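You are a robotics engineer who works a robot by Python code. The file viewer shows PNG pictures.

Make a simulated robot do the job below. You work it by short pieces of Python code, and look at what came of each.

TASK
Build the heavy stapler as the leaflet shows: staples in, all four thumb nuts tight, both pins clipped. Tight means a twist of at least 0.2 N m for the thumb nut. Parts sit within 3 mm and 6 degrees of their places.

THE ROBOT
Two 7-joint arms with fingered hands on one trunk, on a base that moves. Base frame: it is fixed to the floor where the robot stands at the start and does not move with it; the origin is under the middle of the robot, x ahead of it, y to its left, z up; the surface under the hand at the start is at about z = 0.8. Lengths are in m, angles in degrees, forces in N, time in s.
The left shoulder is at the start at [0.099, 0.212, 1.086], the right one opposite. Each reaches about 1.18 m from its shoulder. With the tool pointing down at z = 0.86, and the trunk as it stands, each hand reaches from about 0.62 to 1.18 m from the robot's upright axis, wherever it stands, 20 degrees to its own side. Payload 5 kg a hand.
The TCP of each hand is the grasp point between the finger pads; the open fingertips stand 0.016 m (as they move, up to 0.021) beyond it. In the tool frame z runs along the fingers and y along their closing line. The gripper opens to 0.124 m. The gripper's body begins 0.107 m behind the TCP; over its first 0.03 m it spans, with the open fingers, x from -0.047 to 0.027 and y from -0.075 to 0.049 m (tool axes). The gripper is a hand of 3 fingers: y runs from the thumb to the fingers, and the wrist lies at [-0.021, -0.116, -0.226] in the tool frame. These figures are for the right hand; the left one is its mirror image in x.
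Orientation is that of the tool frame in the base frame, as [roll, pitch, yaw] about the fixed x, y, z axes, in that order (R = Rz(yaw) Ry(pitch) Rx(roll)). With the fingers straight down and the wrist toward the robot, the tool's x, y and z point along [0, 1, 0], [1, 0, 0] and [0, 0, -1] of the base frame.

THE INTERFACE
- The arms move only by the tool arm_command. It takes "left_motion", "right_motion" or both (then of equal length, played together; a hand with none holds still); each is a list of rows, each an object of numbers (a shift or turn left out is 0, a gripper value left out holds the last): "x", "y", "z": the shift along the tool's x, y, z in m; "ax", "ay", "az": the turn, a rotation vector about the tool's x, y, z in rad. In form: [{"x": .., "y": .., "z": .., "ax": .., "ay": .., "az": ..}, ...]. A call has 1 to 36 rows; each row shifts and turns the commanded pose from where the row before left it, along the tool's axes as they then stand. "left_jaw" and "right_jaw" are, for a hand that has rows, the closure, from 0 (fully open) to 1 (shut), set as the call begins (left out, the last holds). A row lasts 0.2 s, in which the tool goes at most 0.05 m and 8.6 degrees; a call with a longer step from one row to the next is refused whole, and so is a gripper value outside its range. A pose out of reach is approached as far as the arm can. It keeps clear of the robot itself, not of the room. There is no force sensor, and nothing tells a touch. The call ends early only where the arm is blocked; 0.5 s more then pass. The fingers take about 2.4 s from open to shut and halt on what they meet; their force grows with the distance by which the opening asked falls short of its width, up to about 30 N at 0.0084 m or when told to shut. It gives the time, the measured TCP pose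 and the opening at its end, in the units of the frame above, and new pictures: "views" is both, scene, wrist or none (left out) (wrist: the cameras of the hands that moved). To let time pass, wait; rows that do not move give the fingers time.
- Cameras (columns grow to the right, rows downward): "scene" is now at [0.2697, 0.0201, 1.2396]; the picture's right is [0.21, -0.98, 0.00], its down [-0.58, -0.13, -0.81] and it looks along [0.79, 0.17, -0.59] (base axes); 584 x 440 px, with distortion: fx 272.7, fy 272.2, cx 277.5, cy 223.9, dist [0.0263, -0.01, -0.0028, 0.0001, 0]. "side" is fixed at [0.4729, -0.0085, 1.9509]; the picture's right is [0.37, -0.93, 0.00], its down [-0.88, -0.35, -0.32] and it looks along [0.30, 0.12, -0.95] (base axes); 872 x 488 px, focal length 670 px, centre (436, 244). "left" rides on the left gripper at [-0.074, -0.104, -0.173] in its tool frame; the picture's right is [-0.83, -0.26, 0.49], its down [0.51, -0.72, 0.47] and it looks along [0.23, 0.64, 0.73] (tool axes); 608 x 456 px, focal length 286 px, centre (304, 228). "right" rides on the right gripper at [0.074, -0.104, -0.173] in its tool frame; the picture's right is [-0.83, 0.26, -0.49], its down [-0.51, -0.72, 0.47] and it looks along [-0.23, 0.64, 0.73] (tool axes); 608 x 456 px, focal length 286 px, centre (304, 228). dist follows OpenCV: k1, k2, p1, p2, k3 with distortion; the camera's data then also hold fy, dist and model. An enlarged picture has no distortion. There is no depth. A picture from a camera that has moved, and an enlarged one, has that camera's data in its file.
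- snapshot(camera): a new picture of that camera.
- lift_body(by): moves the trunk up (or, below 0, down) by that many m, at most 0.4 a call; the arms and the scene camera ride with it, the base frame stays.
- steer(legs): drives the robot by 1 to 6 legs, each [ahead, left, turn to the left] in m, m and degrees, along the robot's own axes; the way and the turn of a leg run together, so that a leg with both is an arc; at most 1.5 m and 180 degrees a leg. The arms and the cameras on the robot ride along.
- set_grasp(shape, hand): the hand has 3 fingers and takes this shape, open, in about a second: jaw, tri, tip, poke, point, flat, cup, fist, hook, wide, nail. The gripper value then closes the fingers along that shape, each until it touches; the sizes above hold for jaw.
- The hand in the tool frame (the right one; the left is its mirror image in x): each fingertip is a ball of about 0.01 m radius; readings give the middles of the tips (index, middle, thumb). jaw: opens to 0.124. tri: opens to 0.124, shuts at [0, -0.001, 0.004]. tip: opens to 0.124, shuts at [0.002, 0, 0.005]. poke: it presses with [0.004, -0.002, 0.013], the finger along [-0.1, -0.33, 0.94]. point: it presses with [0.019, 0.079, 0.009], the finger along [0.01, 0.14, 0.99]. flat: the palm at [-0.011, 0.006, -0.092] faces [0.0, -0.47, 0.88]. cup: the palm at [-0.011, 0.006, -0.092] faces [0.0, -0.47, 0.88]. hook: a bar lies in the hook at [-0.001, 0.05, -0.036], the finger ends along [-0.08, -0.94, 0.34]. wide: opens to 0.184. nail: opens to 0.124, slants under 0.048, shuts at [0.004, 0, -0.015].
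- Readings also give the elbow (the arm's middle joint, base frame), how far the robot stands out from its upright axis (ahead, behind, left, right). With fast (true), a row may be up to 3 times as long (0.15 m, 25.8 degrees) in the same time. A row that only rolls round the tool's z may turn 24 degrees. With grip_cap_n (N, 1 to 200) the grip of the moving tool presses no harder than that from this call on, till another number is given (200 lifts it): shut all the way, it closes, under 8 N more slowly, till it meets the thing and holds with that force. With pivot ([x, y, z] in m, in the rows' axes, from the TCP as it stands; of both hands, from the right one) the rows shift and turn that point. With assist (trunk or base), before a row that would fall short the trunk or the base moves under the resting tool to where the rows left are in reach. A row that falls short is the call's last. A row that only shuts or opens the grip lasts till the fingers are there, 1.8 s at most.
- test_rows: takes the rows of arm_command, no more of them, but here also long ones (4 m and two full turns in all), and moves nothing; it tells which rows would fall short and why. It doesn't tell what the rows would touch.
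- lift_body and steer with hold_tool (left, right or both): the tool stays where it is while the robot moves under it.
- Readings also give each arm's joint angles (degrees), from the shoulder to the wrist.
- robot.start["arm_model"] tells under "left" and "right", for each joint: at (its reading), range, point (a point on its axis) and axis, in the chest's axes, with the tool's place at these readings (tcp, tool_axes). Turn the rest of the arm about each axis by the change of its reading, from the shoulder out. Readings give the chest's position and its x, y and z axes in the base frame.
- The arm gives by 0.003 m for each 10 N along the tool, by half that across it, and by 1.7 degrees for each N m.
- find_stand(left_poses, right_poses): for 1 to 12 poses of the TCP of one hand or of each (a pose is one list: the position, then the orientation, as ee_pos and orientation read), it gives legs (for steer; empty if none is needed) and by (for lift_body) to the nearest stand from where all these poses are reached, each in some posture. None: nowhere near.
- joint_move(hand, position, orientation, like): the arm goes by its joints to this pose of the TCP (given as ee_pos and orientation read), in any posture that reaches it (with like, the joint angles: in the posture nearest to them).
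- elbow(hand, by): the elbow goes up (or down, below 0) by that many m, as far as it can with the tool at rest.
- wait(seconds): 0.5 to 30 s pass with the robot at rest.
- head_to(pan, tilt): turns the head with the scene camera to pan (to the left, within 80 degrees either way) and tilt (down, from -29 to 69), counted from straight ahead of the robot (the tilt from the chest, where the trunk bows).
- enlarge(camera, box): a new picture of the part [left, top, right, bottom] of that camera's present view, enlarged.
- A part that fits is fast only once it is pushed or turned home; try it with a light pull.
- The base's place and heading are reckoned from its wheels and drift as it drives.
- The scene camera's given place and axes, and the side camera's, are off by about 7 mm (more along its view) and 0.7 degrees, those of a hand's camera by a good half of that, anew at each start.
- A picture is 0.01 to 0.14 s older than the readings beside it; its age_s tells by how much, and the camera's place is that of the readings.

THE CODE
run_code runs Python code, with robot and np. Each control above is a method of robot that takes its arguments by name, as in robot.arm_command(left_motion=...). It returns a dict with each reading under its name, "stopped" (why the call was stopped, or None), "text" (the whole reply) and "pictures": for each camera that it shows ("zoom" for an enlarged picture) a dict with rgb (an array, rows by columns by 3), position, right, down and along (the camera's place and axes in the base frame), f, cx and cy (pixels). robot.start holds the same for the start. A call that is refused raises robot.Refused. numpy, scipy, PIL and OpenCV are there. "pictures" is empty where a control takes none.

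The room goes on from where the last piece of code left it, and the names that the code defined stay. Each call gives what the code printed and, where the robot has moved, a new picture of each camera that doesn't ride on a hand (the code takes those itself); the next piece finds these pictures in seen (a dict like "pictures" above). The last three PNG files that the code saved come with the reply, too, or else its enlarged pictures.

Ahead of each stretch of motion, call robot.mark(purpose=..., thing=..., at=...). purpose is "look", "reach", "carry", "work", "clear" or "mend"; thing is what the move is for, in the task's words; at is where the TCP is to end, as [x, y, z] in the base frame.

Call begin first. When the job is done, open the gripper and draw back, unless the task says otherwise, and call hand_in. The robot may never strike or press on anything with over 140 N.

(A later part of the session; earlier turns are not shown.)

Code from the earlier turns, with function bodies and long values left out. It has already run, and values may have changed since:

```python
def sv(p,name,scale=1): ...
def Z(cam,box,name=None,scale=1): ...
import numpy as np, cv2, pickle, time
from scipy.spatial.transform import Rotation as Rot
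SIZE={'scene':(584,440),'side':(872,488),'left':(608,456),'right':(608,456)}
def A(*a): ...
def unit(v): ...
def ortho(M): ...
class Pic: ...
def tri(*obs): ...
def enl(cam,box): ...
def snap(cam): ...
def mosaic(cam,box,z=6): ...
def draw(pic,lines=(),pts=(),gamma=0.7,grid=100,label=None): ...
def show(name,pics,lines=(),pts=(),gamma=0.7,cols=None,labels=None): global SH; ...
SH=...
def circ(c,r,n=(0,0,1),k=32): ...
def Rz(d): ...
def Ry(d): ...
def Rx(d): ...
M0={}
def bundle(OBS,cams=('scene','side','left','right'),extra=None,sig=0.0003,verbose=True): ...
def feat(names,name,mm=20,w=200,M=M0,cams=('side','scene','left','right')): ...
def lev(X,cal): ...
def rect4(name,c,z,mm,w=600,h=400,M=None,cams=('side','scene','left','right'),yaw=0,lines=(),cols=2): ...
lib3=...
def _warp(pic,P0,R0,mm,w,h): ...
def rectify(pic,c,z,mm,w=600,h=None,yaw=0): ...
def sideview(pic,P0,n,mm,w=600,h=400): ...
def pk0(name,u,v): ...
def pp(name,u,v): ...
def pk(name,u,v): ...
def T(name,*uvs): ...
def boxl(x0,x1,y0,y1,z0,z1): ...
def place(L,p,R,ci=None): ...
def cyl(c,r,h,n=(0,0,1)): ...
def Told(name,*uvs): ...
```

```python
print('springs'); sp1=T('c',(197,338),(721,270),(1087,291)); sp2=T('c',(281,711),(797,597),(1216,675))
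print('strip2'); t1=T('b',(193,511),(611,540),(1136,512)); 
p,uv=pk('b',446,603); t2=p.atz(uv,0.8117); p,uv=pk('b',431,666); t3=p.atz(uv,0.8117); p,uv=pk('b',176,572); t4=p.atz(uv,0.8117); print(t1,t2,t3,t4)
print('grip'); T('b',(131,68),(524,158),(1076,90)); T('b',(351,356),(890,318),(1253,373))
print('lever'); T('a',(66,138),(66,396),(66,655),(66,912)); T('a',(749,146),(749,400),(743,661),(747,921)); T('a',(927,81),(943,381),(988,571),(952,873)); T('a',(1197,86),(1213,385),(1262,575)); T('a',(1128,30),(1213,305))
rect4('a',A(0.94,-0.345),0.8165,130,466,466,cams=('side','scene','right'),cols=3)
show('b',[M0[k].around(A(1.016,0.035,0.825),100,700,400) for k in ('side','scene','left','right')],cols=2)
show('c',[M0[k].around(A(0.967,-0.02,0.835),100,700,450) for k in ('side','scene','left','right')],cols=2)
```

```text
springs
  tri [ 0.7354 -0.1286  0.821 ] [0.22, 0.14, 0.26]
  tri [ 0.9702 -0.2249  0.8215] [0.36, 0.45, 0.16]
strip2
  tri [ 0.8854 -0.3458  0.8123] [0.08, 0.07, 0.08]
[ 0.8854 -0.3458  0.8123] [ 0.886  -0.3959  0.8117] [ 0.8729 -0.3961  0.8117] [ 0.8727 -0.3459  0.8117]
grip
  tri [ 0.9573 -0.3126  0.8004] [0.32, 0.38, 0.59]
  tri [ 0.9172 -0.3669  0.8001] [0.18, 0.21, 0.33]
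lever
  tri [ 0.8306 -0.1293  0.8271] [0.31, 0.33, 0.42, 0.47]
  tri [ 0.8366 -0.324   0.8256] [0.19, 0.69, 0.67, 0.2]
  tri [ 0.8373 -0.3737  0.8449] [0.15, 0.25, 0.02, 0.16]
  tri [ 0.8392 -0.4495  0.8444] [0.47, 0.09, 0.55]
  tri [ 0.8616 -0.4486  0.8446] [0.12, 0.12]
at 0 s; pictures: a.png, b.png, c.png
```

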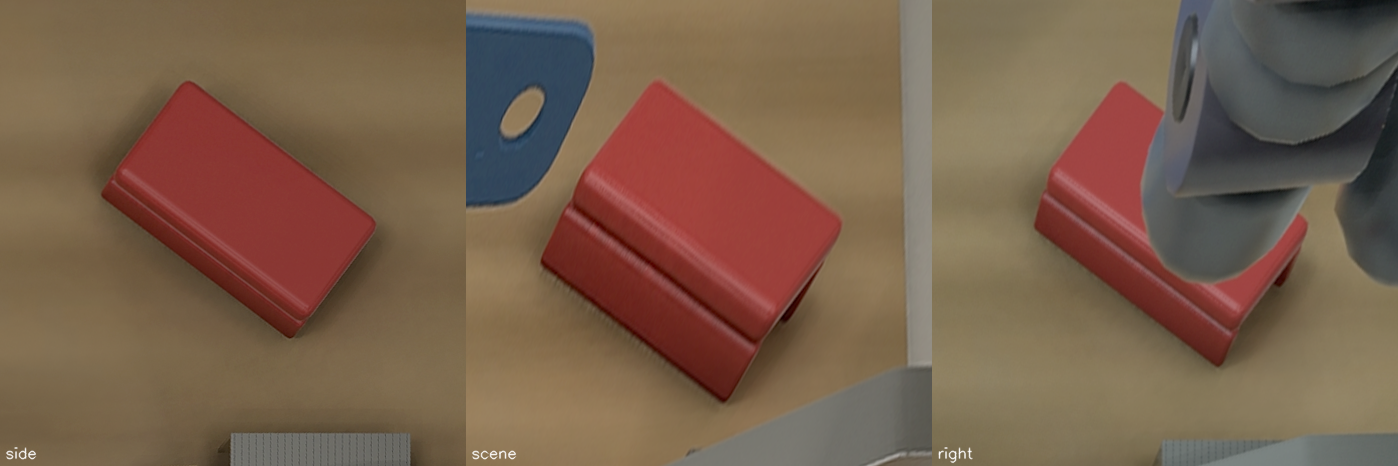

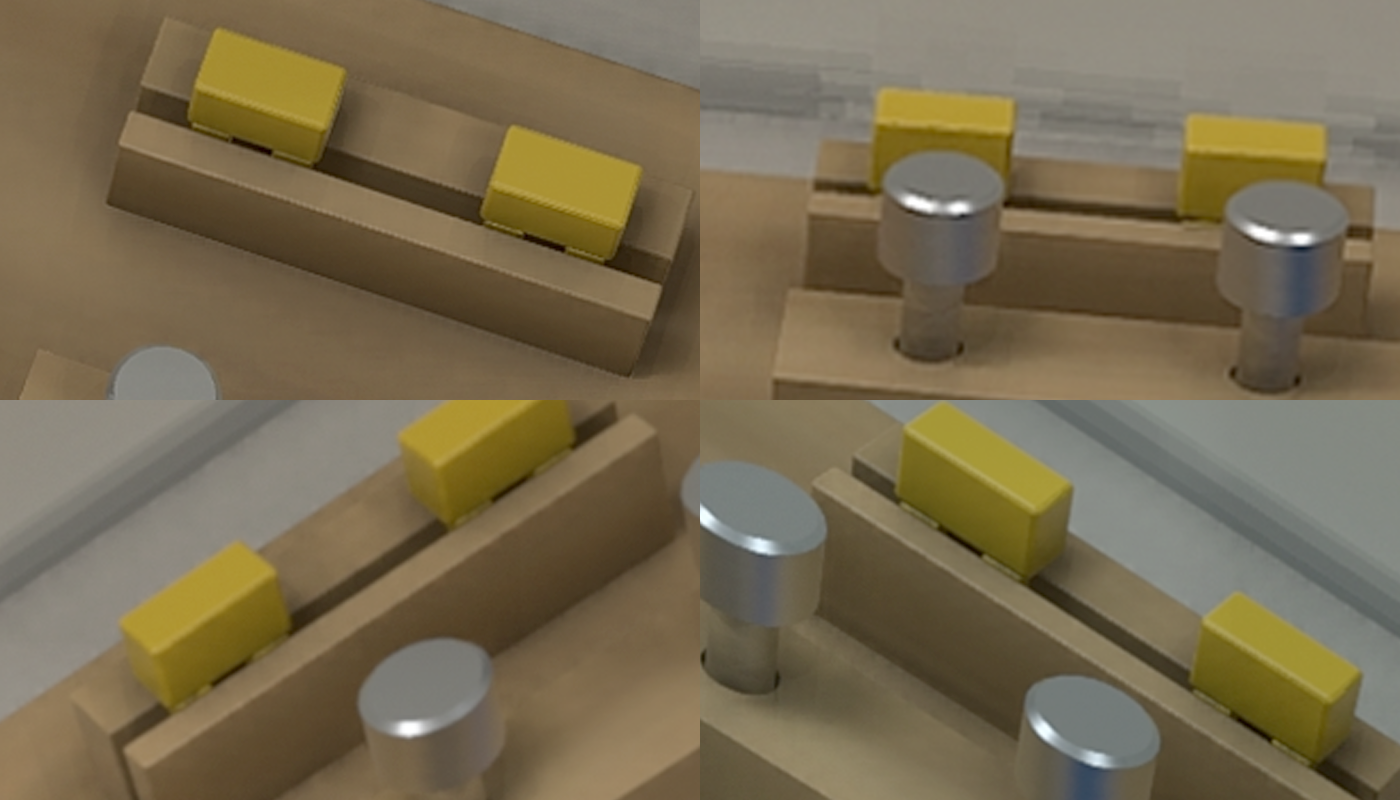

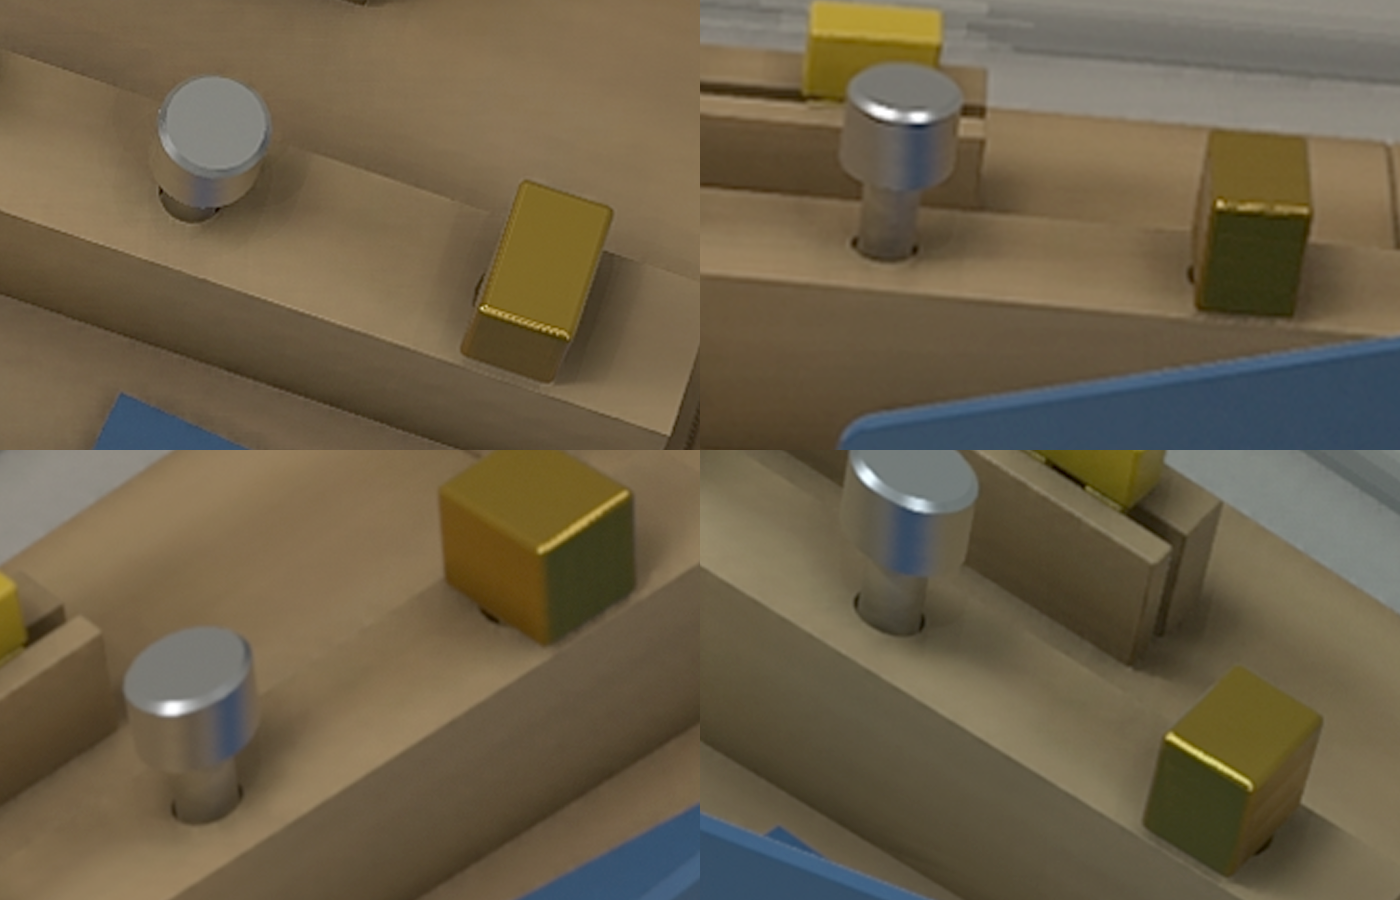

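```python
print('clip1'); k1=T('b',(216,28),(879,89),(943,402)); k2=T('b',(347,68),(1015,98),(241,541),(1073,485)); k3=T('b',(318,165),(290,629),(1028,580))
print('clip2'); k4=T('b',(510,125),(1187,114),(399,437),(1237,591)); k5=T('b',(642,166),(1326,124),(1361,672)); k6=T('b',(610,261),(575,441),(1319,766))
print('holder'); T('b',(656,285),(1371,236),(642,414)) if False else None
print('driver'); d1=T('c',(523,180),(1210,129),(440,488),(1239,665)); d2=T('c',(614,208),(1307,135),(1324,718)); d3=T('c',(570,338),(1311,211),(633,491),(1253,790)); d4=T('c',(552,384),(1295,317),(636,584),(1229,876)); d5=T('c',(481,309),(1212,204),(540,553),(1165,734))
print('pin hole'); T('c',(884,246),(207,801),(890,613))
print('lever fr'); 
ML=mosaic('scene',[5,120,178,258])
h,w=ML.rgb.shape[:2]; show('a',ML.crop(w/2,h/2,w,h,1))
pg=[pp('a',*q) if False else None for q in []]
rect4('b',A(0.93,-0.06),0.8035,200,700,400,cams=('side','left'))
show('c',[sideview(M0[k],A(1.0477,-0.245,0.845),Rz(2.46)@A(1,0,0),290,1160,440) for k in ('scene','right')],cols=1)
```

```text
clip1
  tri [1.0312 0.0614 0.8318] [0.09, 0.13, 0.15]
  tri [1.0316 0.0419 0.8321] [0.25, 0.24, 0.39, 0.09]
  tri [1.0219 0.0415 0.8206] [0.36, 0.32, 0.17]
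clip2
  tri [1.032  0.0173 0.8321] [0.17, 0.19, 0.36, 0.21]
  tri [ 1.0327 -0.0022  0.8324] [0.15, 0.21, 0.27]
  tri [ 1.0231 -0.0028  0.8207] [0.33, 0.14, 0.31]
holder
driver
  tri [ 0.9773 -0.0406  0.8472] [0.18, 0.19, 0.1, 0.24]
  tri [ 0.9777 -0.0539  0.8475] [0.16, 0.21, 0.25]
  tri [ 0.9568 -0.0543  0.8473] [0.15, 0.12, 0.06, 0.2]
  tri [ 0.9566 -0.0546  0.8306] [0.17, 0.34, 0.4, 0.19]
  tri [ 0.9565 -0.041   0.8471] [0.08, 0.16, 0.08, 0.09]
pin hole
  tri [0.9659 0.0027 0.8293] [0.06, 0.05, 0.05]
lever fr
at 0 s; pictures: a.png, b.png, c.png
```

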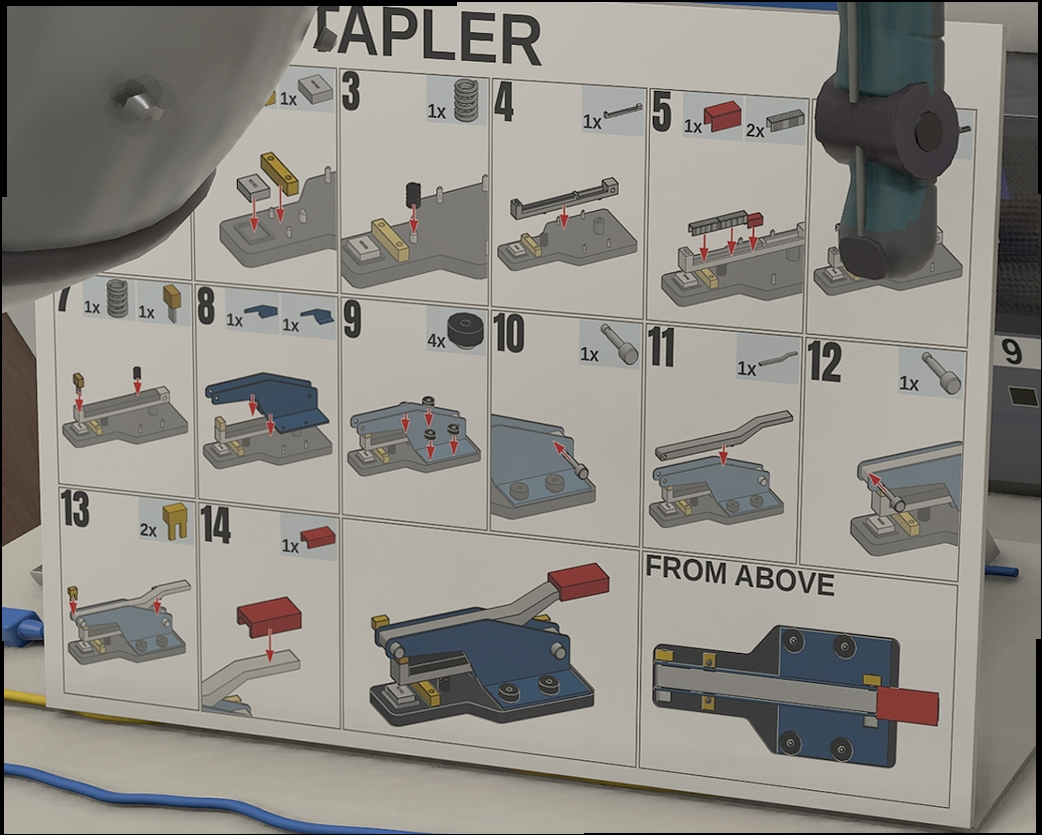

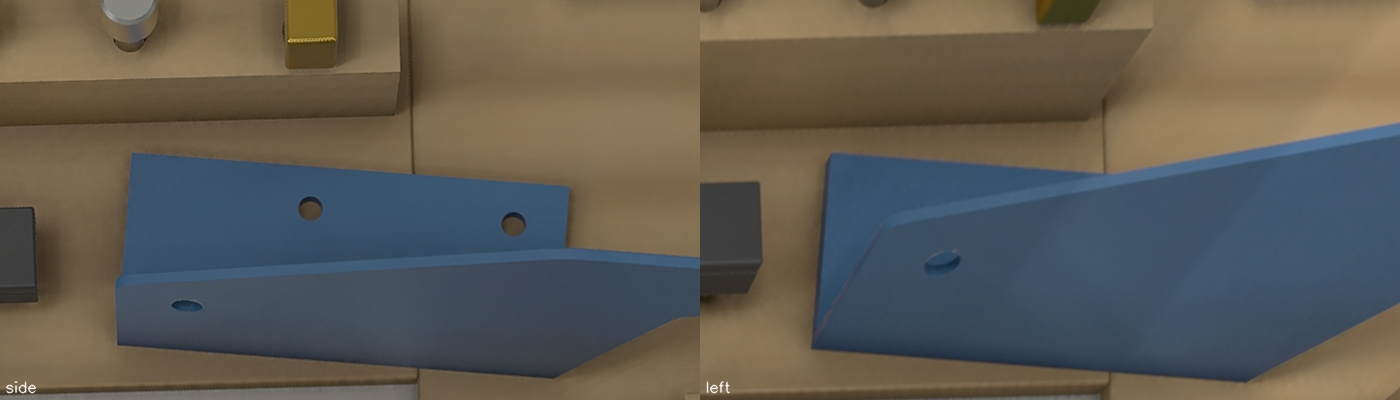

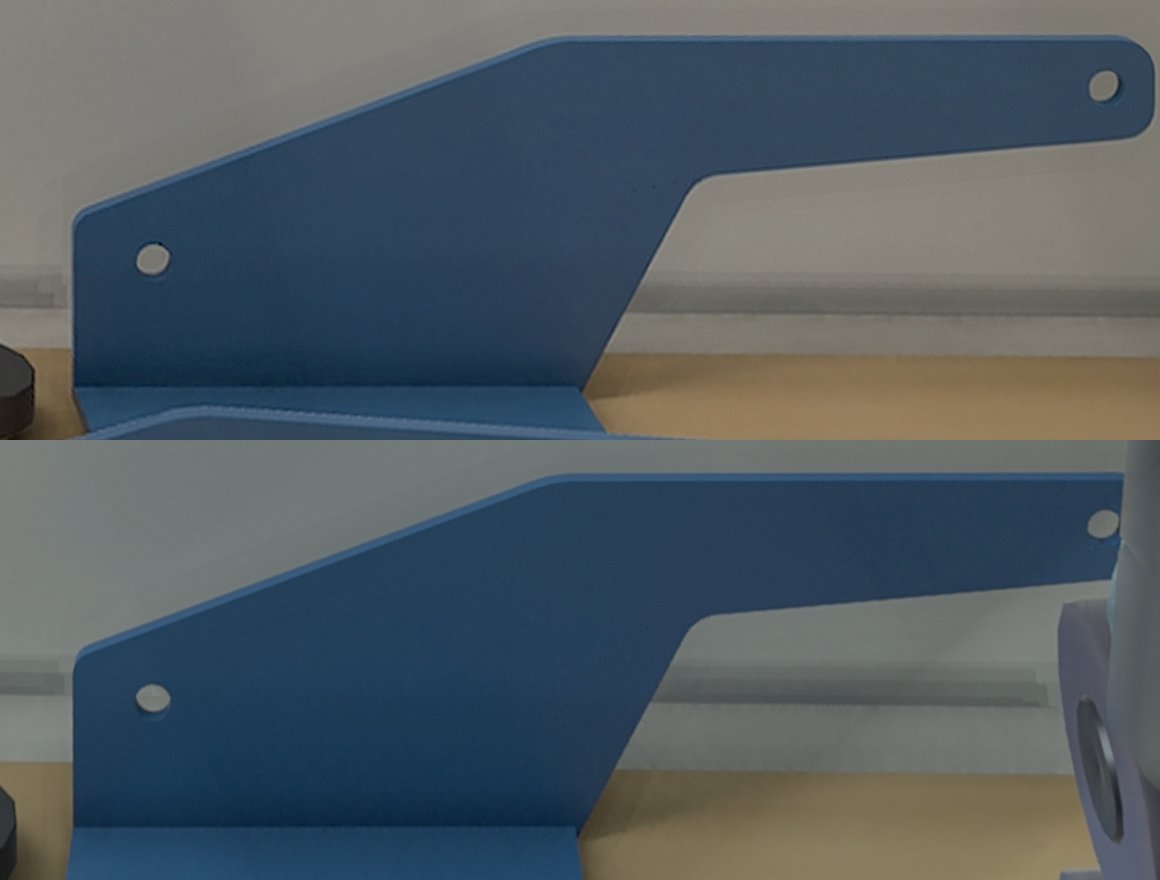

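```python
S0=snap('side')
print('wall line',[S0.atz(q,0.7968) for q in [(400,97),(520,136),(600,160),(790,228)]])
print('table edge',[S0.atz(q,0.7968) for q in [(150,363),(270,411),(480,486)]])
print('tray',[S0.atz(q,0.822) for q in [(444,363),(501,380),(483,456),(423,438)]])
Lq=tri((S0,(281,140)),(ML,(1005,25)));print('leaf top right',Lq)
print('leaf bottom right',ML.atz((972,825),0.7968),'bottom left',ML.atz((48,707),0.7968), 'stand', S0.atz((320,188),0.7968))
show('a',[rectify(M0['side'],A(1.05,-0.08),0.7968,760,1400,400,yaw=2),rectify(M0['scene'],A(1.05,-0.08),0.7968,760,1400,400,yaw=2),rectify(M0['right'],A(1.05,-0.08),0.7968,760,1400,400,yaw=2)],cols=1)
show('b',rectify(S0,A(0.75,0.1),0.7968,1500,1400,800))
```

```text
wall line [array([1.0939, 0.3058, 0.7968]), array([1.1006, 0.0598, 0.7968]), array([ 1.1088, -0.0977,  0.7968]), array([ 1.1064, -0.4616,  0.7968])]
table edge [array([0.459 , 0.5042, 0.7968]), array([0.4625, 0.2786, 0.7968]), array([ 0.4812, -0.089 ,  0.7968])]
tray [array([0.6405, 0.0364, 0.822 ]), array([ 0.6493, -0.0619,  0.822 ]), array([ 0.5254, -0.0759,  0.822 ]), array([0.5157, 0.0239, 0.822 ])]
leaf top right (array([0.8235, 0.3697, 1.058 ]), [0.46, 0.46])
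leaf bottom right [0.6739 0.3652 0.7968] bottom left [0.6597 0.7851 0.7968] stand [0.8609 0.3702 0.7968]
at 0 s; pictures: a.png, b.png
```

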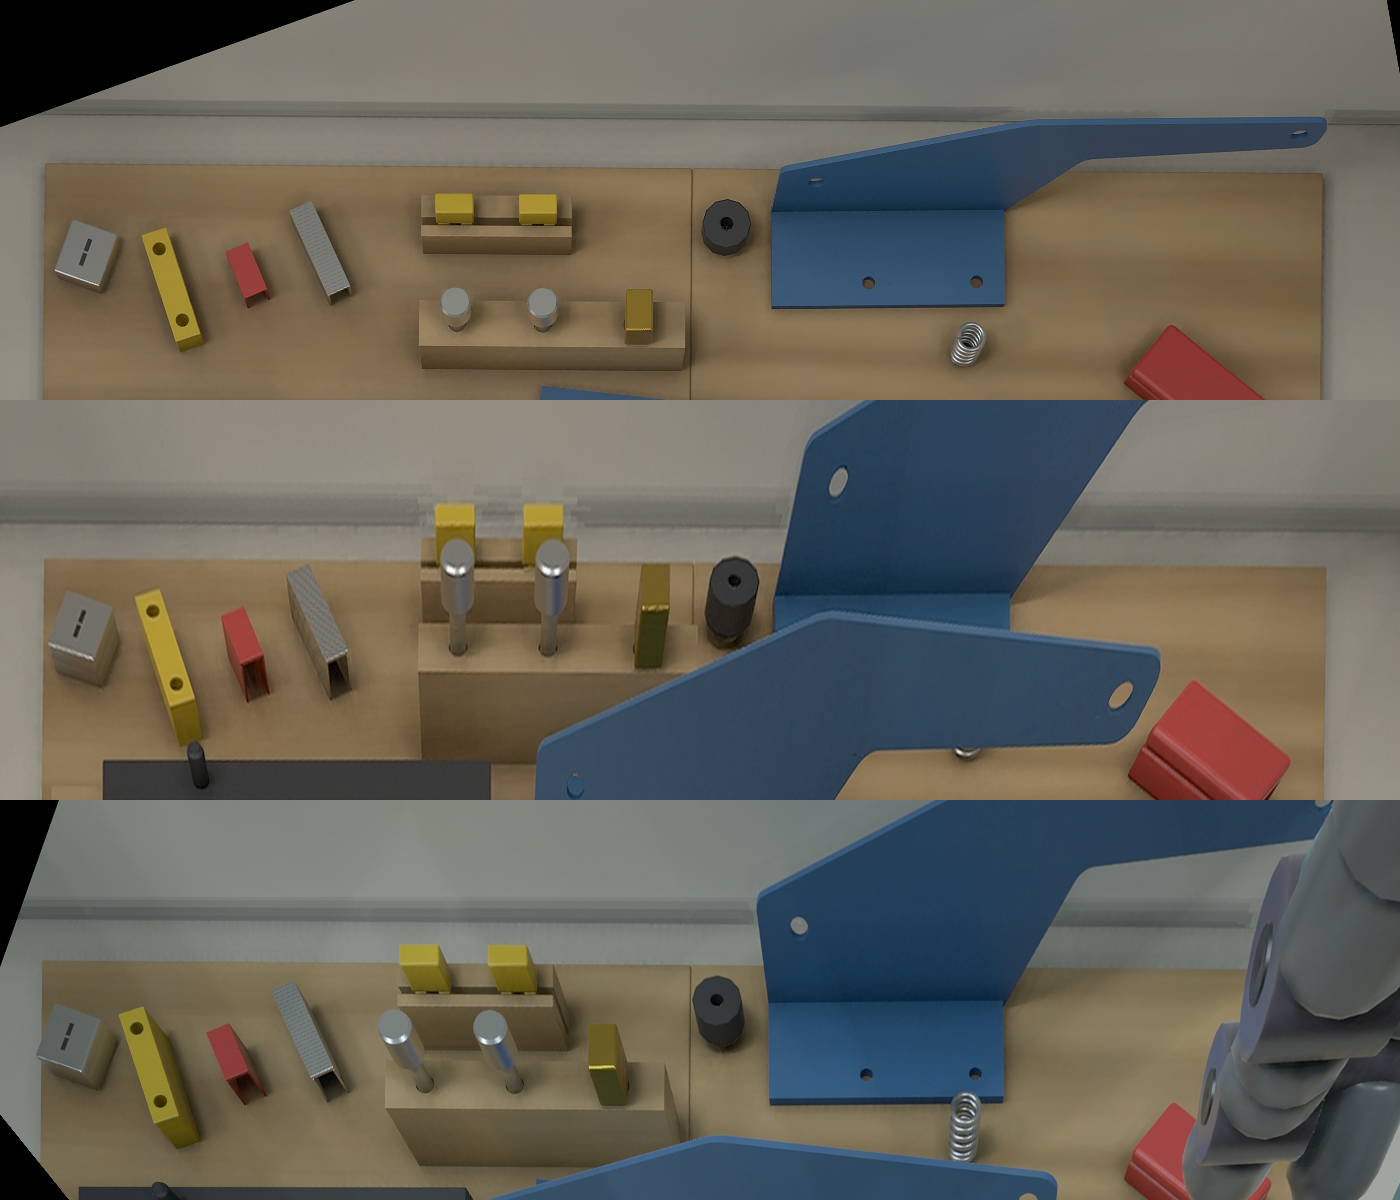

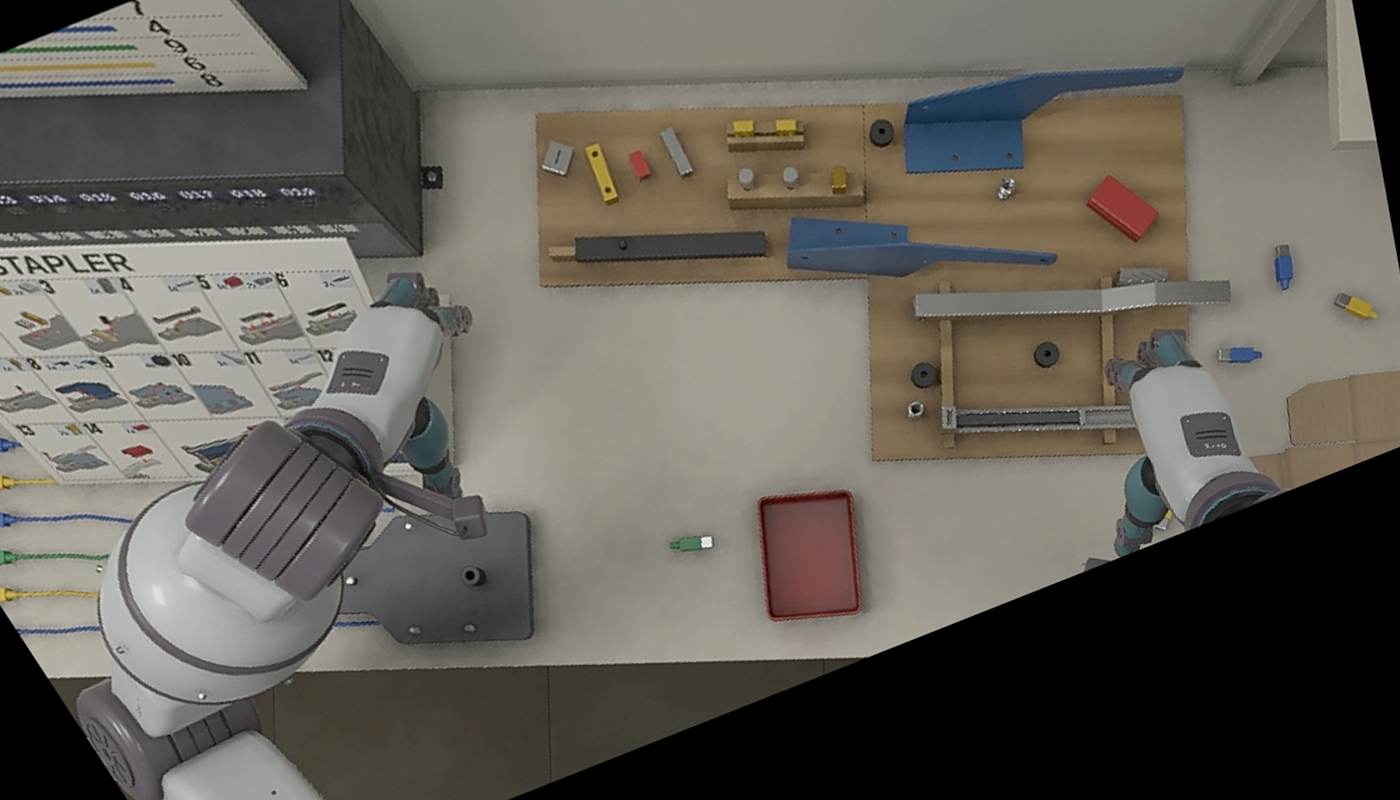

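```python
lib4=r'''
AM=robot.start['arm_model']
def RT(psi,al=0,be=0):
    """tool down, closing line (tool y) at heading psi; al: fingers lean toward +y_tool; be: fingers lean toward +x_tool"""
    R=Rz(psi)@np.array([[0,1,0],[1,0,0],[0,0,-1]],float).T
    return R@Rx(-al)@Ry(be)
def eul2R(o): return Rot.from_euler('xyz',o,degrees=True).as_matrix()
def R2eul(R): return Rot.from_matrix(R).as_euler('xyz',degrees=True)
def _rod(a,t):
    K=np.array([[0,-a[2],a[1]],[a[2],0,-a[0]],[-a[1],a[0],0]]); return np.eye(3)+np.sin(t)*K+(1-np.cos(t))*K@K
_AM={h:dict(at=np.array(m['at']),lo=np.array(m['range'])[:,0],hi=np.array(m['range'])[:,1],pt=np.array(m['point']),ax=np.array([unit(a) for a in m['axis']]),tcp=np.array(m['tcp']),R=ortho(np.array(m['tool_axes']).T)) for h,m in AM.items()}
def chest(st=None):
    st=st or ST; return np.array(st['chest position']),ortho(np.array(st['chest axes']).T)
def fk(h,q,ch=None,full=False):
    m=_AM[h]; cp,cR=ch or chest(); R=cR.copy(); t=cp.copy(); P=[];AX=[]
    for i in range(7):
        P.append(R@m['pt'][i]+t); AX.append(R@m['ax'][i])
        Q=_rod(m['ax'][i],np.radians(q[i]-m['at'][i])); t=t+R@(m['pt'][i]-Q@m['pt'][i]); R=R@Q
    p=R@m['tcp']+t; Rt=R@m['R']
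    return (p,Rt,np.array(P),np.array(AX)) if full else (p,Rt)
def ik(h,p,R,q0,ch=None,it=60,mg=2):
    m=_AM[h]; q=np.array(q0,float); lo=m['lo']+mg; hi=m['hi']-mg; ch=ch or chest()
    for k in range(it):
        pp_,RR,P,AX=fk(h,q,ch,True); e=np.r_[p-pp_,0.3*Rot.from_matrix(R@RR.T).as_rotvec()]
        if np.linalg.norm(e)<2e-4: return q,0.
        J=np.r_[np.cross(AX,pp_-P).T,0.3*AX.T]; act=np.ones(7)
        for _ in range(3):
            Ja=J*act; dq=np.degrees(Ja.T@np.linalg.solve(Ja@Ja.T+1e-4*np.eye(6),e))
            bad=((q>=hi)&(dq>0))|((q<=lo)&(dq<0))
            if not bad.any(): break
            act[bad]=0
        dq*=min(1,15/np.abs(dq).max()) if np.abs(dq).max()>0 else 0
        q=np.clip(q+dq,lo,hi)
    return q,float(np.linalg.norm(e))
def track(h,poses,q0,ch=None):
    q=np.array(q0,float); out=[]
    for p,R in poses:
        q,e=ik(h,p,R,q,ch); out.append((q.copy(),e))
    return out
def interp(a,b,n):
    (p0,R0),(p1,R1)=a,b; w=Rot.from_matrix(R0.T@R1).as_rotvec()
    return [(p0+(p1-p0)*s,R0@Rot.from_rotvec(w*s).as_matrix()) for s in np.linspace(0,1,n+1)[1:]]
def pose(h,st=None):
    st=st or ST; return np.array(st[h+'_ee_pos'],float),eul2R(st[h+'_orientation'])
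def joints(h): return np.array(ST[h+'_joint angles'],float)
'''
open('mylib4.py','w').write(lib4); ST=dict(robot.start); exec(lib4)
for h in ('left','right'):
    p,R=fk(h,joints(h)); print(p,R2eul(R),pose(h)[0])
def yawrange(h,P,al=0,be=0,ch=None):
    q=track(h,interp(pose(h),(P,RT(0,al,be)),15),joints(h),ch)[-1]
    if q[1]>1e-3: s='(0 fails %.3f)'%q[1]
    else: s=''
    o=[]
    for sg in (-1,1):
        qq=q[0]; last=None
        for a in range(0,260,10):
            q2,e=ik(h,P,RT(sg*a,al,be),qq,ch)
            if e>1e-3: break
            qq=q2; last=sg*a
        o.append(last)
    return o,s,np.round(q[0])
locs={'anvil':A(1.004,0.25,0.815),'strip1':A(1.01,0.123,0.815),'cover':A(0.906,0.13,0.822),'pin':A(0.965,0.02,0.85),'farframe':A(1.048,-0.22,0.875),'nearframe':A(0.882,-0.1,0.875),'strip2':A(0.88,-0.37,0.815),'mag':A(0.726,-0.27,0.825),'spr1':A(0.735,-0.128,0.82),
'Bfront':A(0.552,0.53,0.825),'Bmid':A(0.556,0.41,0.85),'BnutNR':A(0.505,0.34,0.83),'BnutFF':A(0.611,0.40,0.83)}
for n,P in locs.items():
    for h in ('left','right'): print(n,h,*yawrange(h,P))
```

```text
[0.6753 0.2768 1.0833] [-179.8864   -0.0121   89.9826] [0.6753 0.276  1.0848]
[ 0.6369 -0.2758  1.0678] [-179.9506   -0.0733   89.9061] [ 0.6357 -0.2755  1.0682]
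anvil left [-80, 100]  [ 98.  29. -42.  71.  39. -76.  24.]
anvil right [-10, 50]  [114. -16. -60.  32.  30. -70.  46.]
strip1 left [-80, 90]  [101.  20. -47.  69.  35. -78.  32.]
strip1 right [-50, 70]  [109.  -0. -58.  53.  30. -76.  44.]
cover left [-150, 150]  [ 95.  29. -47.  91.  35. -87.  40.]
cover right [-90, 120]  [104.   7. -60.  78.  29. -89.  54.]
pin left [-100, 100]  [103.  16. -52.  76.  33. -85.  42.]
pin right [-90, 100]  [105.  13. -54.  74.  33. -85.  44.]
farframe left [None, None] (0 fails 0.005) [127. -21. -86.  11.  65. -60.  38.]
farframe right [-80, 60]  [107.  23. -44.  60.  40. -77.  22.]
nearframe left [-140, 110]  [105.  11. -57.  85.  32. -95.  54.]
nearframe right [-140, 170]  [ 99.  28. -48.  95.  37. -93.  44.]
strip2 left [-80, 10]  [111. -19. -66.  48.  27. -82.  61.]
strip2 right [-160, 160]  [ 85.  46. -33.  92.  46. -79.  24.]
mag left [-190, 90]  [ 104.   -1.  -70.   93.   29. -103.   74.]
mag right [-120, 210]  [ 77.  52. -33. 121.  44. -89.  44.]
spr1 left [-230, 110]  [  97.   13.  -63.  106.   28. -104.   68.]
spr1 right [-110, 230]  [ 86.  39. -46. 120.  36. -97.  54.]
Bfront left [-200, 130]  [ 19.  56.  36. 126.  61. -84.  13.]
Bfront right [None, None] (0 fails 0.148) [ 125.  -21.  -94.   77.   59. -100.  113.]
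Bmid left [-220, 110]  [ 24.  68.  23. 137.  59. -82.  36.]
Bmid right [-10, 170]  [ 118.  -17.  -85.   92.   45. -107.  100.]
BnutNR left [None, None] (0 fails 0.033) [ 93.  94. -62. 142.  60. -62.  56.]
BnutNR right [-40, 220]  [ 117.  -11.  -88.  107.   48. -111.  109.]
BnutFF left [-210, 110]  [ 40.  79.  -2. 131.  58. -71.  43.]
BnutFF right [-20, 160]  [ 113.  -15.  -83.   88.   39. -105.   92.]
at 0 s; pictures: none, as the robot has not moved
```

```python
def look(cam,P,mm,w=600,h=None,base=None):
    """sharp picture around point P, mm wide"""
    h=h or w
    b=base or snap(cam); p,R=b.pose(); d=((np.asarray(P)-p)@R)[2]; u,v=b.proj(P)
    if cam=='scene':
        x,y=(u-b.cx)/b.f,(v-b.cy)/b.f; r2=x*x+y*y; k=1+0.0263*r2-0.01*r2*r2
        u,v=b.cx+b.f*(x*k-2*0.0028*x*y),b.cy+272.2*(y*k-0.0028*(r2+2*y*y))
    hw=mm*1e-3*b.f/d/2; hh=hw*h/w
    W,H=SIZE[cam]; z=min(6,W/(2*hw*1.08),H/(2*hh*1.08)); z=max(z,1)
    tw,th=W/z,H/z; l=min(max(u-tw/2,0),W-tw); t=min(max(v-th/2,0),H-th)
    return enl(cam,[l,t,l+tw,t+th]).around(P,mm,w,h)
def tips(h,st=None):
    p,R=pose(h,st); return np.array((st or ST)[h+'_fingertips'])@R.T+p
tl=tips('left'); tr=tips('right'); print(tl,tr)
def ballc(P,pic,r=0.01): return circ(P,r,P-pic.pose()[0])
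pics=[look('scene',tl[2],80,400),look('left',tl[2],80,400),look('right',tr[2],80,400),look('scene',tl[0],80,400),look('left',tl[0],80,400),look('right',tr[0],80,400)]
show('a',pics,cols=3,pts=list(tl)+list(tr))
pics=[look('scene',tl.mean(0)+A(0,0,0.04),260,700),look('scene',tr.mean(0)+A(0,0,0.03),200,700)]
show('b',pics,pts=list(tl)+list(tr))
show('c',[look('side',tl.mean(0)+A(-0.08,0,0.1),420,900)],pts=list(tl))
```

```text
[[0.7465 0.2666 1.0809]
 [0.7457 0.2919 1.0795]
 [0.6031 0.2761 1.0827]] [[ 0.7074 -0.2669  1.0644]
 [ 0.7073 -0.2915  1.063 ]
 [ 0.5639 -0.276   1.0666]]
at 0 s; pictures: a.png, b.png, c.png
```

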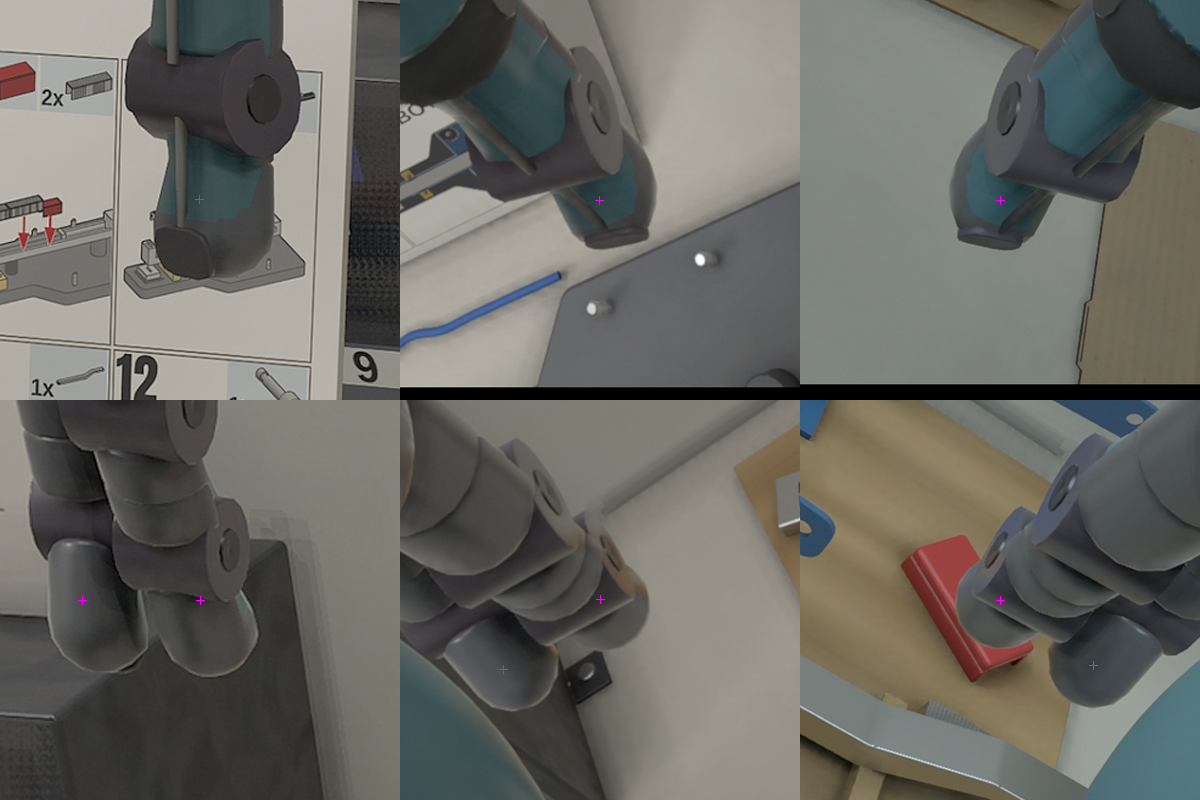

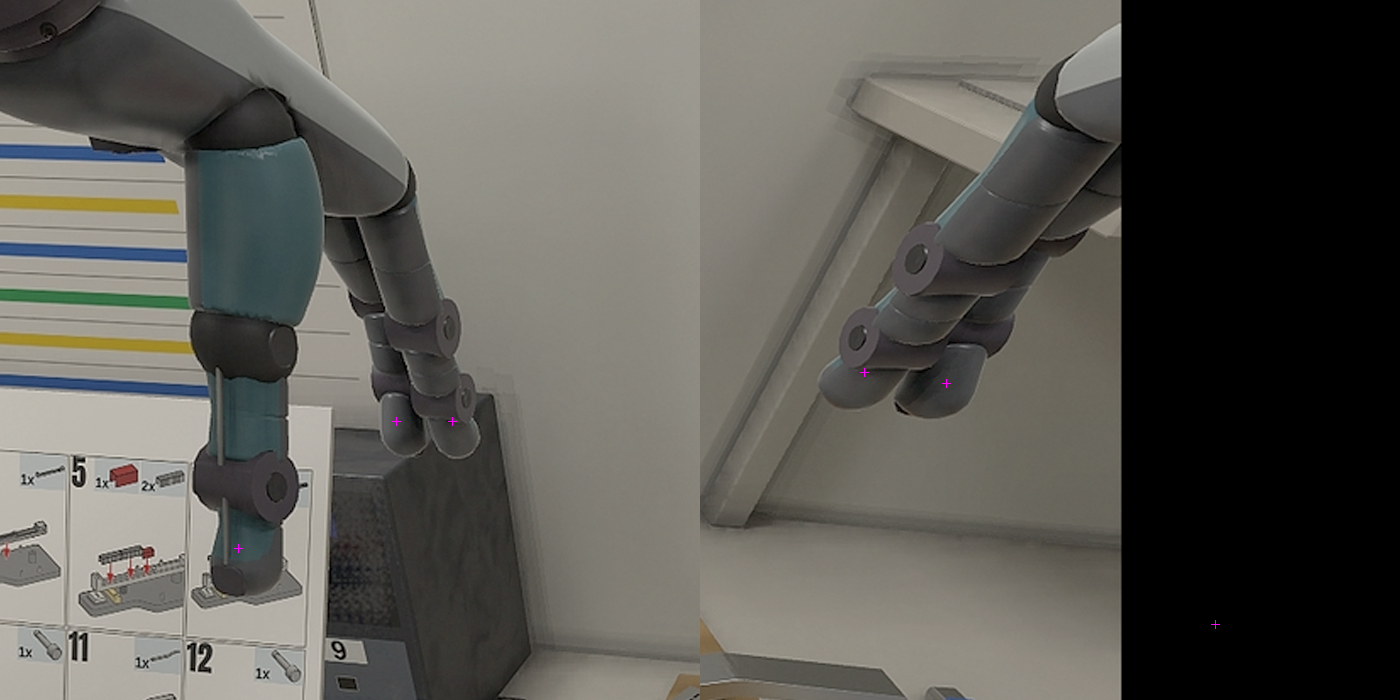

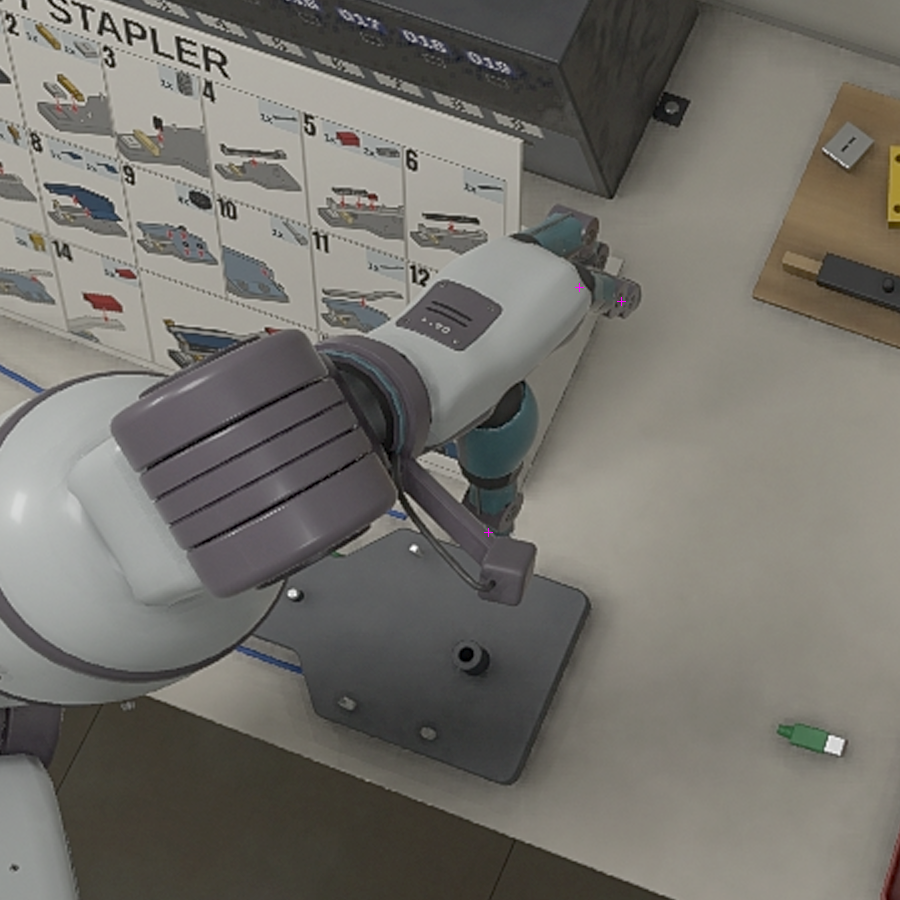

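```python
def P6(p,psi,al=0,be=0): return [float(v) for v in p]+[float(v) for v in R2eul(RT(psi,al,be))]
key={'anvil':(A(1.004,0.25,0.815),-14,0,0),'pusher':(A(0.996,0.163,0.815),-65,0,0),'farframe':(A(1.048,-0.22,0.88),2,0,0),'strip2':(A(0.879,-0.371,0.815),90,0,0),'grip':(A(0.95,-0.35,0.815),-37,0,0),
'pin':(A(0.965,0.048,0.85),0,0,50),'Banvil':(A(0.552,0.53,0.825),2,0,0),'Bmag':(A(0.556,0.41,0.845),2,0,0),'Bframe':(A(0.57,0.39,0.89),182,0,0),'nutNR':(A(0.505,0.34,0.83),90,0,-20),'pinR':(A(0.535,0.31,0.846),92,0,-40),'pinF':(A(0.527,0.547,0.889),92,0,-40)}
r=robot.find_stand(right_poses=[P6(*v) for v in key.values()]); print(r['text'])
more={'nutFF':(A(0.611,0.40,0.83),60,0,20),'nutFF2':(A(0.611,0.40,0.83),130,0,20),'nutNR0':(A(0.505,0.34,0.83),45,0,-20),'clip':(A(1.027,0.05,0.835),90,0,-10),'Bgrip':(A(0.562,0.27,0.92),2,0,0),'Blever':(A(0.558,0.38,0.90),2,0,0),'mag':(A(0.725,-0.28,0.82),2,0,0),'Bcover':(A(0.556,0.425,0.86),182,0,0),'Bdriver':(A(0.552,0.533,0.885),2,0,0)}
cp0,cR0=chest()
def chest_at(X,Y,th,dz=0): return Rz(th)@cp0+A(X,Y,dz),Rz(th)@cR0
def best_ik(h,P,psi,al,be,ch,th):
    q=joints(h); p0,R0=fk(h,q,ch); 
    for s in np.linspace(0,1,21)[1:]:
        q,e=ik(h,p0+(P-p0)*s,RT(th+(psi-th)*s,al*s,be*s),q,ch)
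    m=_AM[h]; return q,e,fk(h,q,ch,True)[2][3]
for cand in [(0,0.2,0,0),(0,0.25,0,0),(-0.02,0.2,12,0)]:
    ch=chest_at(*cand); print(cand)
    for n,v in {**key,**more}.items():
        q,e,el=best_ik('right',*v,ch,cand[2]); print('  ',n.ljust(9),np.round(q),round(e,3),np.round(el,2))
```

```text
legs: [[0.15, 0.075, 0.0], [0.0, 0.0, 15.0]]
by: 0.1
(0, 0.2, 0, 0)
   anvil     [107.   5. -57.  60.  26. -84.  56.] 0.0 [ 0.56 -0.03  0.95]
   pusher    [ 114.    3.  -67.   47.   28. -105.   98.] 0.0 [ 0.57 -0.    1.  ]
   farframe  [108.  31. -37.  49.  47. -72.   1.] 0.0 [ 0.51 -0.24  0.98]
   strip2    [ 121.   32.  -35.    4.   70. -106. -115.] 0.013 [ 0.52 -0.25  1.08]
   grip      [ 94.  44. -35.  69.  31. -81.  43.] 0.0 [ 0.42 -0.33  0.92]
   pin       [ 83.  25. -19.  76.  66. -65.  30.] 0.0 [ 0.44 -0.21  0.81]
   Banvil    [ 113.   -7.  -84.  105.   41. -109.   99.] 0.0 [0.56 0.08 0.98]
   Bmag      [ 112.    6.  -81.  120.   43. -112.   97.] 0.0 [ 0.57 -0.03  0.97]
   Bframe    [ 112.    1.  -69.   85.  113. -113.  -89.] 0.0 [0.57 0.01 0.98]
   nutNR     [ 91.  22. -63. 135.  51. -85.  -2.] 0.0 [ 0.48 -0.16  0.84]
   pinR      [ 94.  29. -70. 141.  35. -78.  -6.] 0.0 [ 0.47 -0.22  0.87]
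   pinF      [111.  -1. -81. 118.  34. -81.   8.] 0.0 [0.56 0.03 0.96]
   nutFF     [ 87.  13. -50. 108.  65. -84.  19.] 0.0 [ 0.48 -0.09  0.81]
   nutFF2    [  98.   -1.  -54.   77.   95. -110.  -46.] 0.0 [0.53 0.03 0.88]
   nutNR0    [ 102.   14.  -77.  135.   33. -109.   49.] 0.0 [ 0.53 -0.09  0.9 ]
   clip      [115.  12. -41.  27.  79. -85. -86.] 0.0 [ 0.57 -0.09  1.02]
   Bgrip     [ 116.   23.  -72.  133.   54. -113.   93.] 0.0 [ 0.55 -0.17  1.02]
   Blever    [ 118.   10.  -78.  123.   51. -113.   98.] 0.0 [ 0.57 -0.06  1.02]
   mag       [ 60.  68. -14. 110.  60. -73.  23.] 0.0 [ 0.21 -0.45  0.93]
   Bcover    [ 108.   -3.  -68.   83.  108. -113.  -88.] 0.0 [0.56 0.04 0.95]
   Bdriver   [ 119.   -8.  -82.  105.   48. -110.  100.] 0.0 [0.57 0.09 1.03]
(0, 0.25, 0, 0)
   anvil     [106.  10. -56.  64.  27. -85.  54.] 0.0 [ 0.55 -0.01  0.94]
   pusher    [ 112.    7.  -63.   52.   26. -106.   95.] 0.0 [0.57 0.01 0.98]
   farframe  [110.  32. -36.  44.  49. -71.  -5.] 0.0 [ 0.51 -0.2   1.  ]
   strip2    [ 122.   35.  -31.    4.   64. -108. -118.] 0.04 [ 0.51 -0.22  1.09]
   grip      [ 95.  45. -34.  64.  32. -78.  38.] 0.0 [ 0.42 -0.29  0.93]
   pin       [ 83.  28. -17.  74.  70. -66.  26.] 0.0 [ 0.44 -0.17  0.82]
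   Banvil    [ 111.   -2.  -83.  112.   41. -111.   98.] 0.0 [0.56 0.09 0.97]
   Bmag      [ 110.   12.  -79.  125.   43. -113.   96.] 0.0 [ 0.56 -0.03  0.96]
   Bframe    [ 112.    7.  -69.   91.  115. -113.  -89.] 0.0 [0.57 0.01 0.98]
   nutNR     [ 87.  28. -58. 138.  54. -84.  -6.] 0.0 [ 0.45 -0.16  0.83]
   pinR      [ 95.  37. -68. 142.  41. -73.  -9.] 0.016 [ 0.45 -0.22  0.89]
   pinF      [108.   5. -79. 125.  34. -82.   6.] 0.0 [0.56 0.03 0.95]
   nutFF     [ 85.  18. -47. 111.  68. -85.  17.] 0.0 [ 0.46 -0.08  0.8 ]
   nutFF2    [  96.    3.  -52.   82.   97. -112.  -45.] 0.0 [0.53 0.04 0.87]
   nutNR0    [  98.   20.  -73.  140.   33. -109.   45.] 0.0 [ 0.51 -0.09  0.88]
   clip      [116.  14. -40.  23.  79. -87. -90.] 0.0 [ 0.57 -0.05  1.03]
   Bgrip     [ 113.   29.  -68.  137.   54. -113.   89.] 0.0 [ 0.52 -0.17  1.  ]
   Blever    [ 117.   16.  -76.  128.   51. -113.   97.] 0.0 [ 0.56 -0.06  1.02]
   mag       [ 57.  70. -10. 105.  64. -70.  17.] 0.0 [ 0.19 -0.41  0.94]
   Bcover    [ 108.    3.  -68.   89.  110. -113.  -88.] 0.0 [0.56 0.04 0.95]
   Bdriver   [ 118.   -2.  -81.  111.   49. -112.  100.] 0.0 [0.57 0.09 1.03]
(-0.02, 0.2, 12, 0)
   anvil     [103.  20. -51.  68.  25. -88.  56.] 0.0 [ 0.57 -0.03  0.93]
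   pusher    [ 111.   19.  -62.   57.   27. -109.   99.] 0.0 [ 0.59 -0.02  0.98]
   farframe  [102.  46. -29.  54.  48. -74.   1.] 0.0 [ 0.51 -0.24  0.97]
   strip2    [ 115.   48.  -29.   13.   71. -109. -112.] 0.004 [ 0.52 -0.25  1.05]
   grip      [ 84.  58. -25.  72.  34. -80.  44.] 0.0 [ 0.42 -0.33  0.93]
   pin       [ 75.  37.  -9.  80.  69. -65.  31.] 0.0 [ 0.45 -0.21  0.81]
   Banvil    [ 111.    6.  -81.  110.   41. -112.  100.] 0.0 [0.58 0.09 0.97]
   Bmag      [ 113.   20.  -79.  125.   46. -113.  101.] 0.0 [ 0.59 -0.02  0.98]
   Bframe    [ 110.   16.  -64.   92.  114. -113.  -85.] 0.0 [0.59 0.01 0.97]
   nutNR     [ 86.  35. -54. 139.  51. -85.  -1.] 0.0 [ 0.49 -0.16  0.84]
   pinR      [ 94.  43. -66. 142.  39. -75.  -4.] 0.023 [ 0.5  -0.22  0.9 ]
   pinF      [107.  12. -75. 123.  32. -85.   7.] 0.0 [0.58 0.04 0.94]
   nutFF     [ 83.  25. -41. 113.  66. -84.  21.] 0.0 [ 0.49 -0.1   0.8 ]
   nutFF2    [  95.   12.  -47.   83.   96. -111.  -42.] 0.0 [0.54 0.03 0.86]
   nutNR0    [  98.   26.  -70.  139.   32. -112.   49.] 0.0 [ 0.55 -0.08  0.88]
   clip      [109.  29. -35.  39.  79. -88. -81.] 0.0 [ 0.57 -0.11  0.98]
   Bgrip     [ 116.   38.  -70.  137.   56. -113.   95.] 0.0 [ 0.56 -0.17  1.03]
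   Blever    [ 119.   24.  -78.  128.   54. -113.  102.] 0.0 [ 0.59 -0.05  1.04]
   mag       [ 26.  64.  27. 110.  59. -77.  17.] 0.0 [ 0.21 -0.42  0.89]
   Bcover    [ 106.   12.  -63.   90.  109. -113.  -85.] 0.0 [0.58 0.04 0.94]
   Bdriver   [ 118.    6.  -80.  110.   49. -113.  102.] 0.0 [0.59 0.1  1.03]
at 0 s; pictures: scene, side
```

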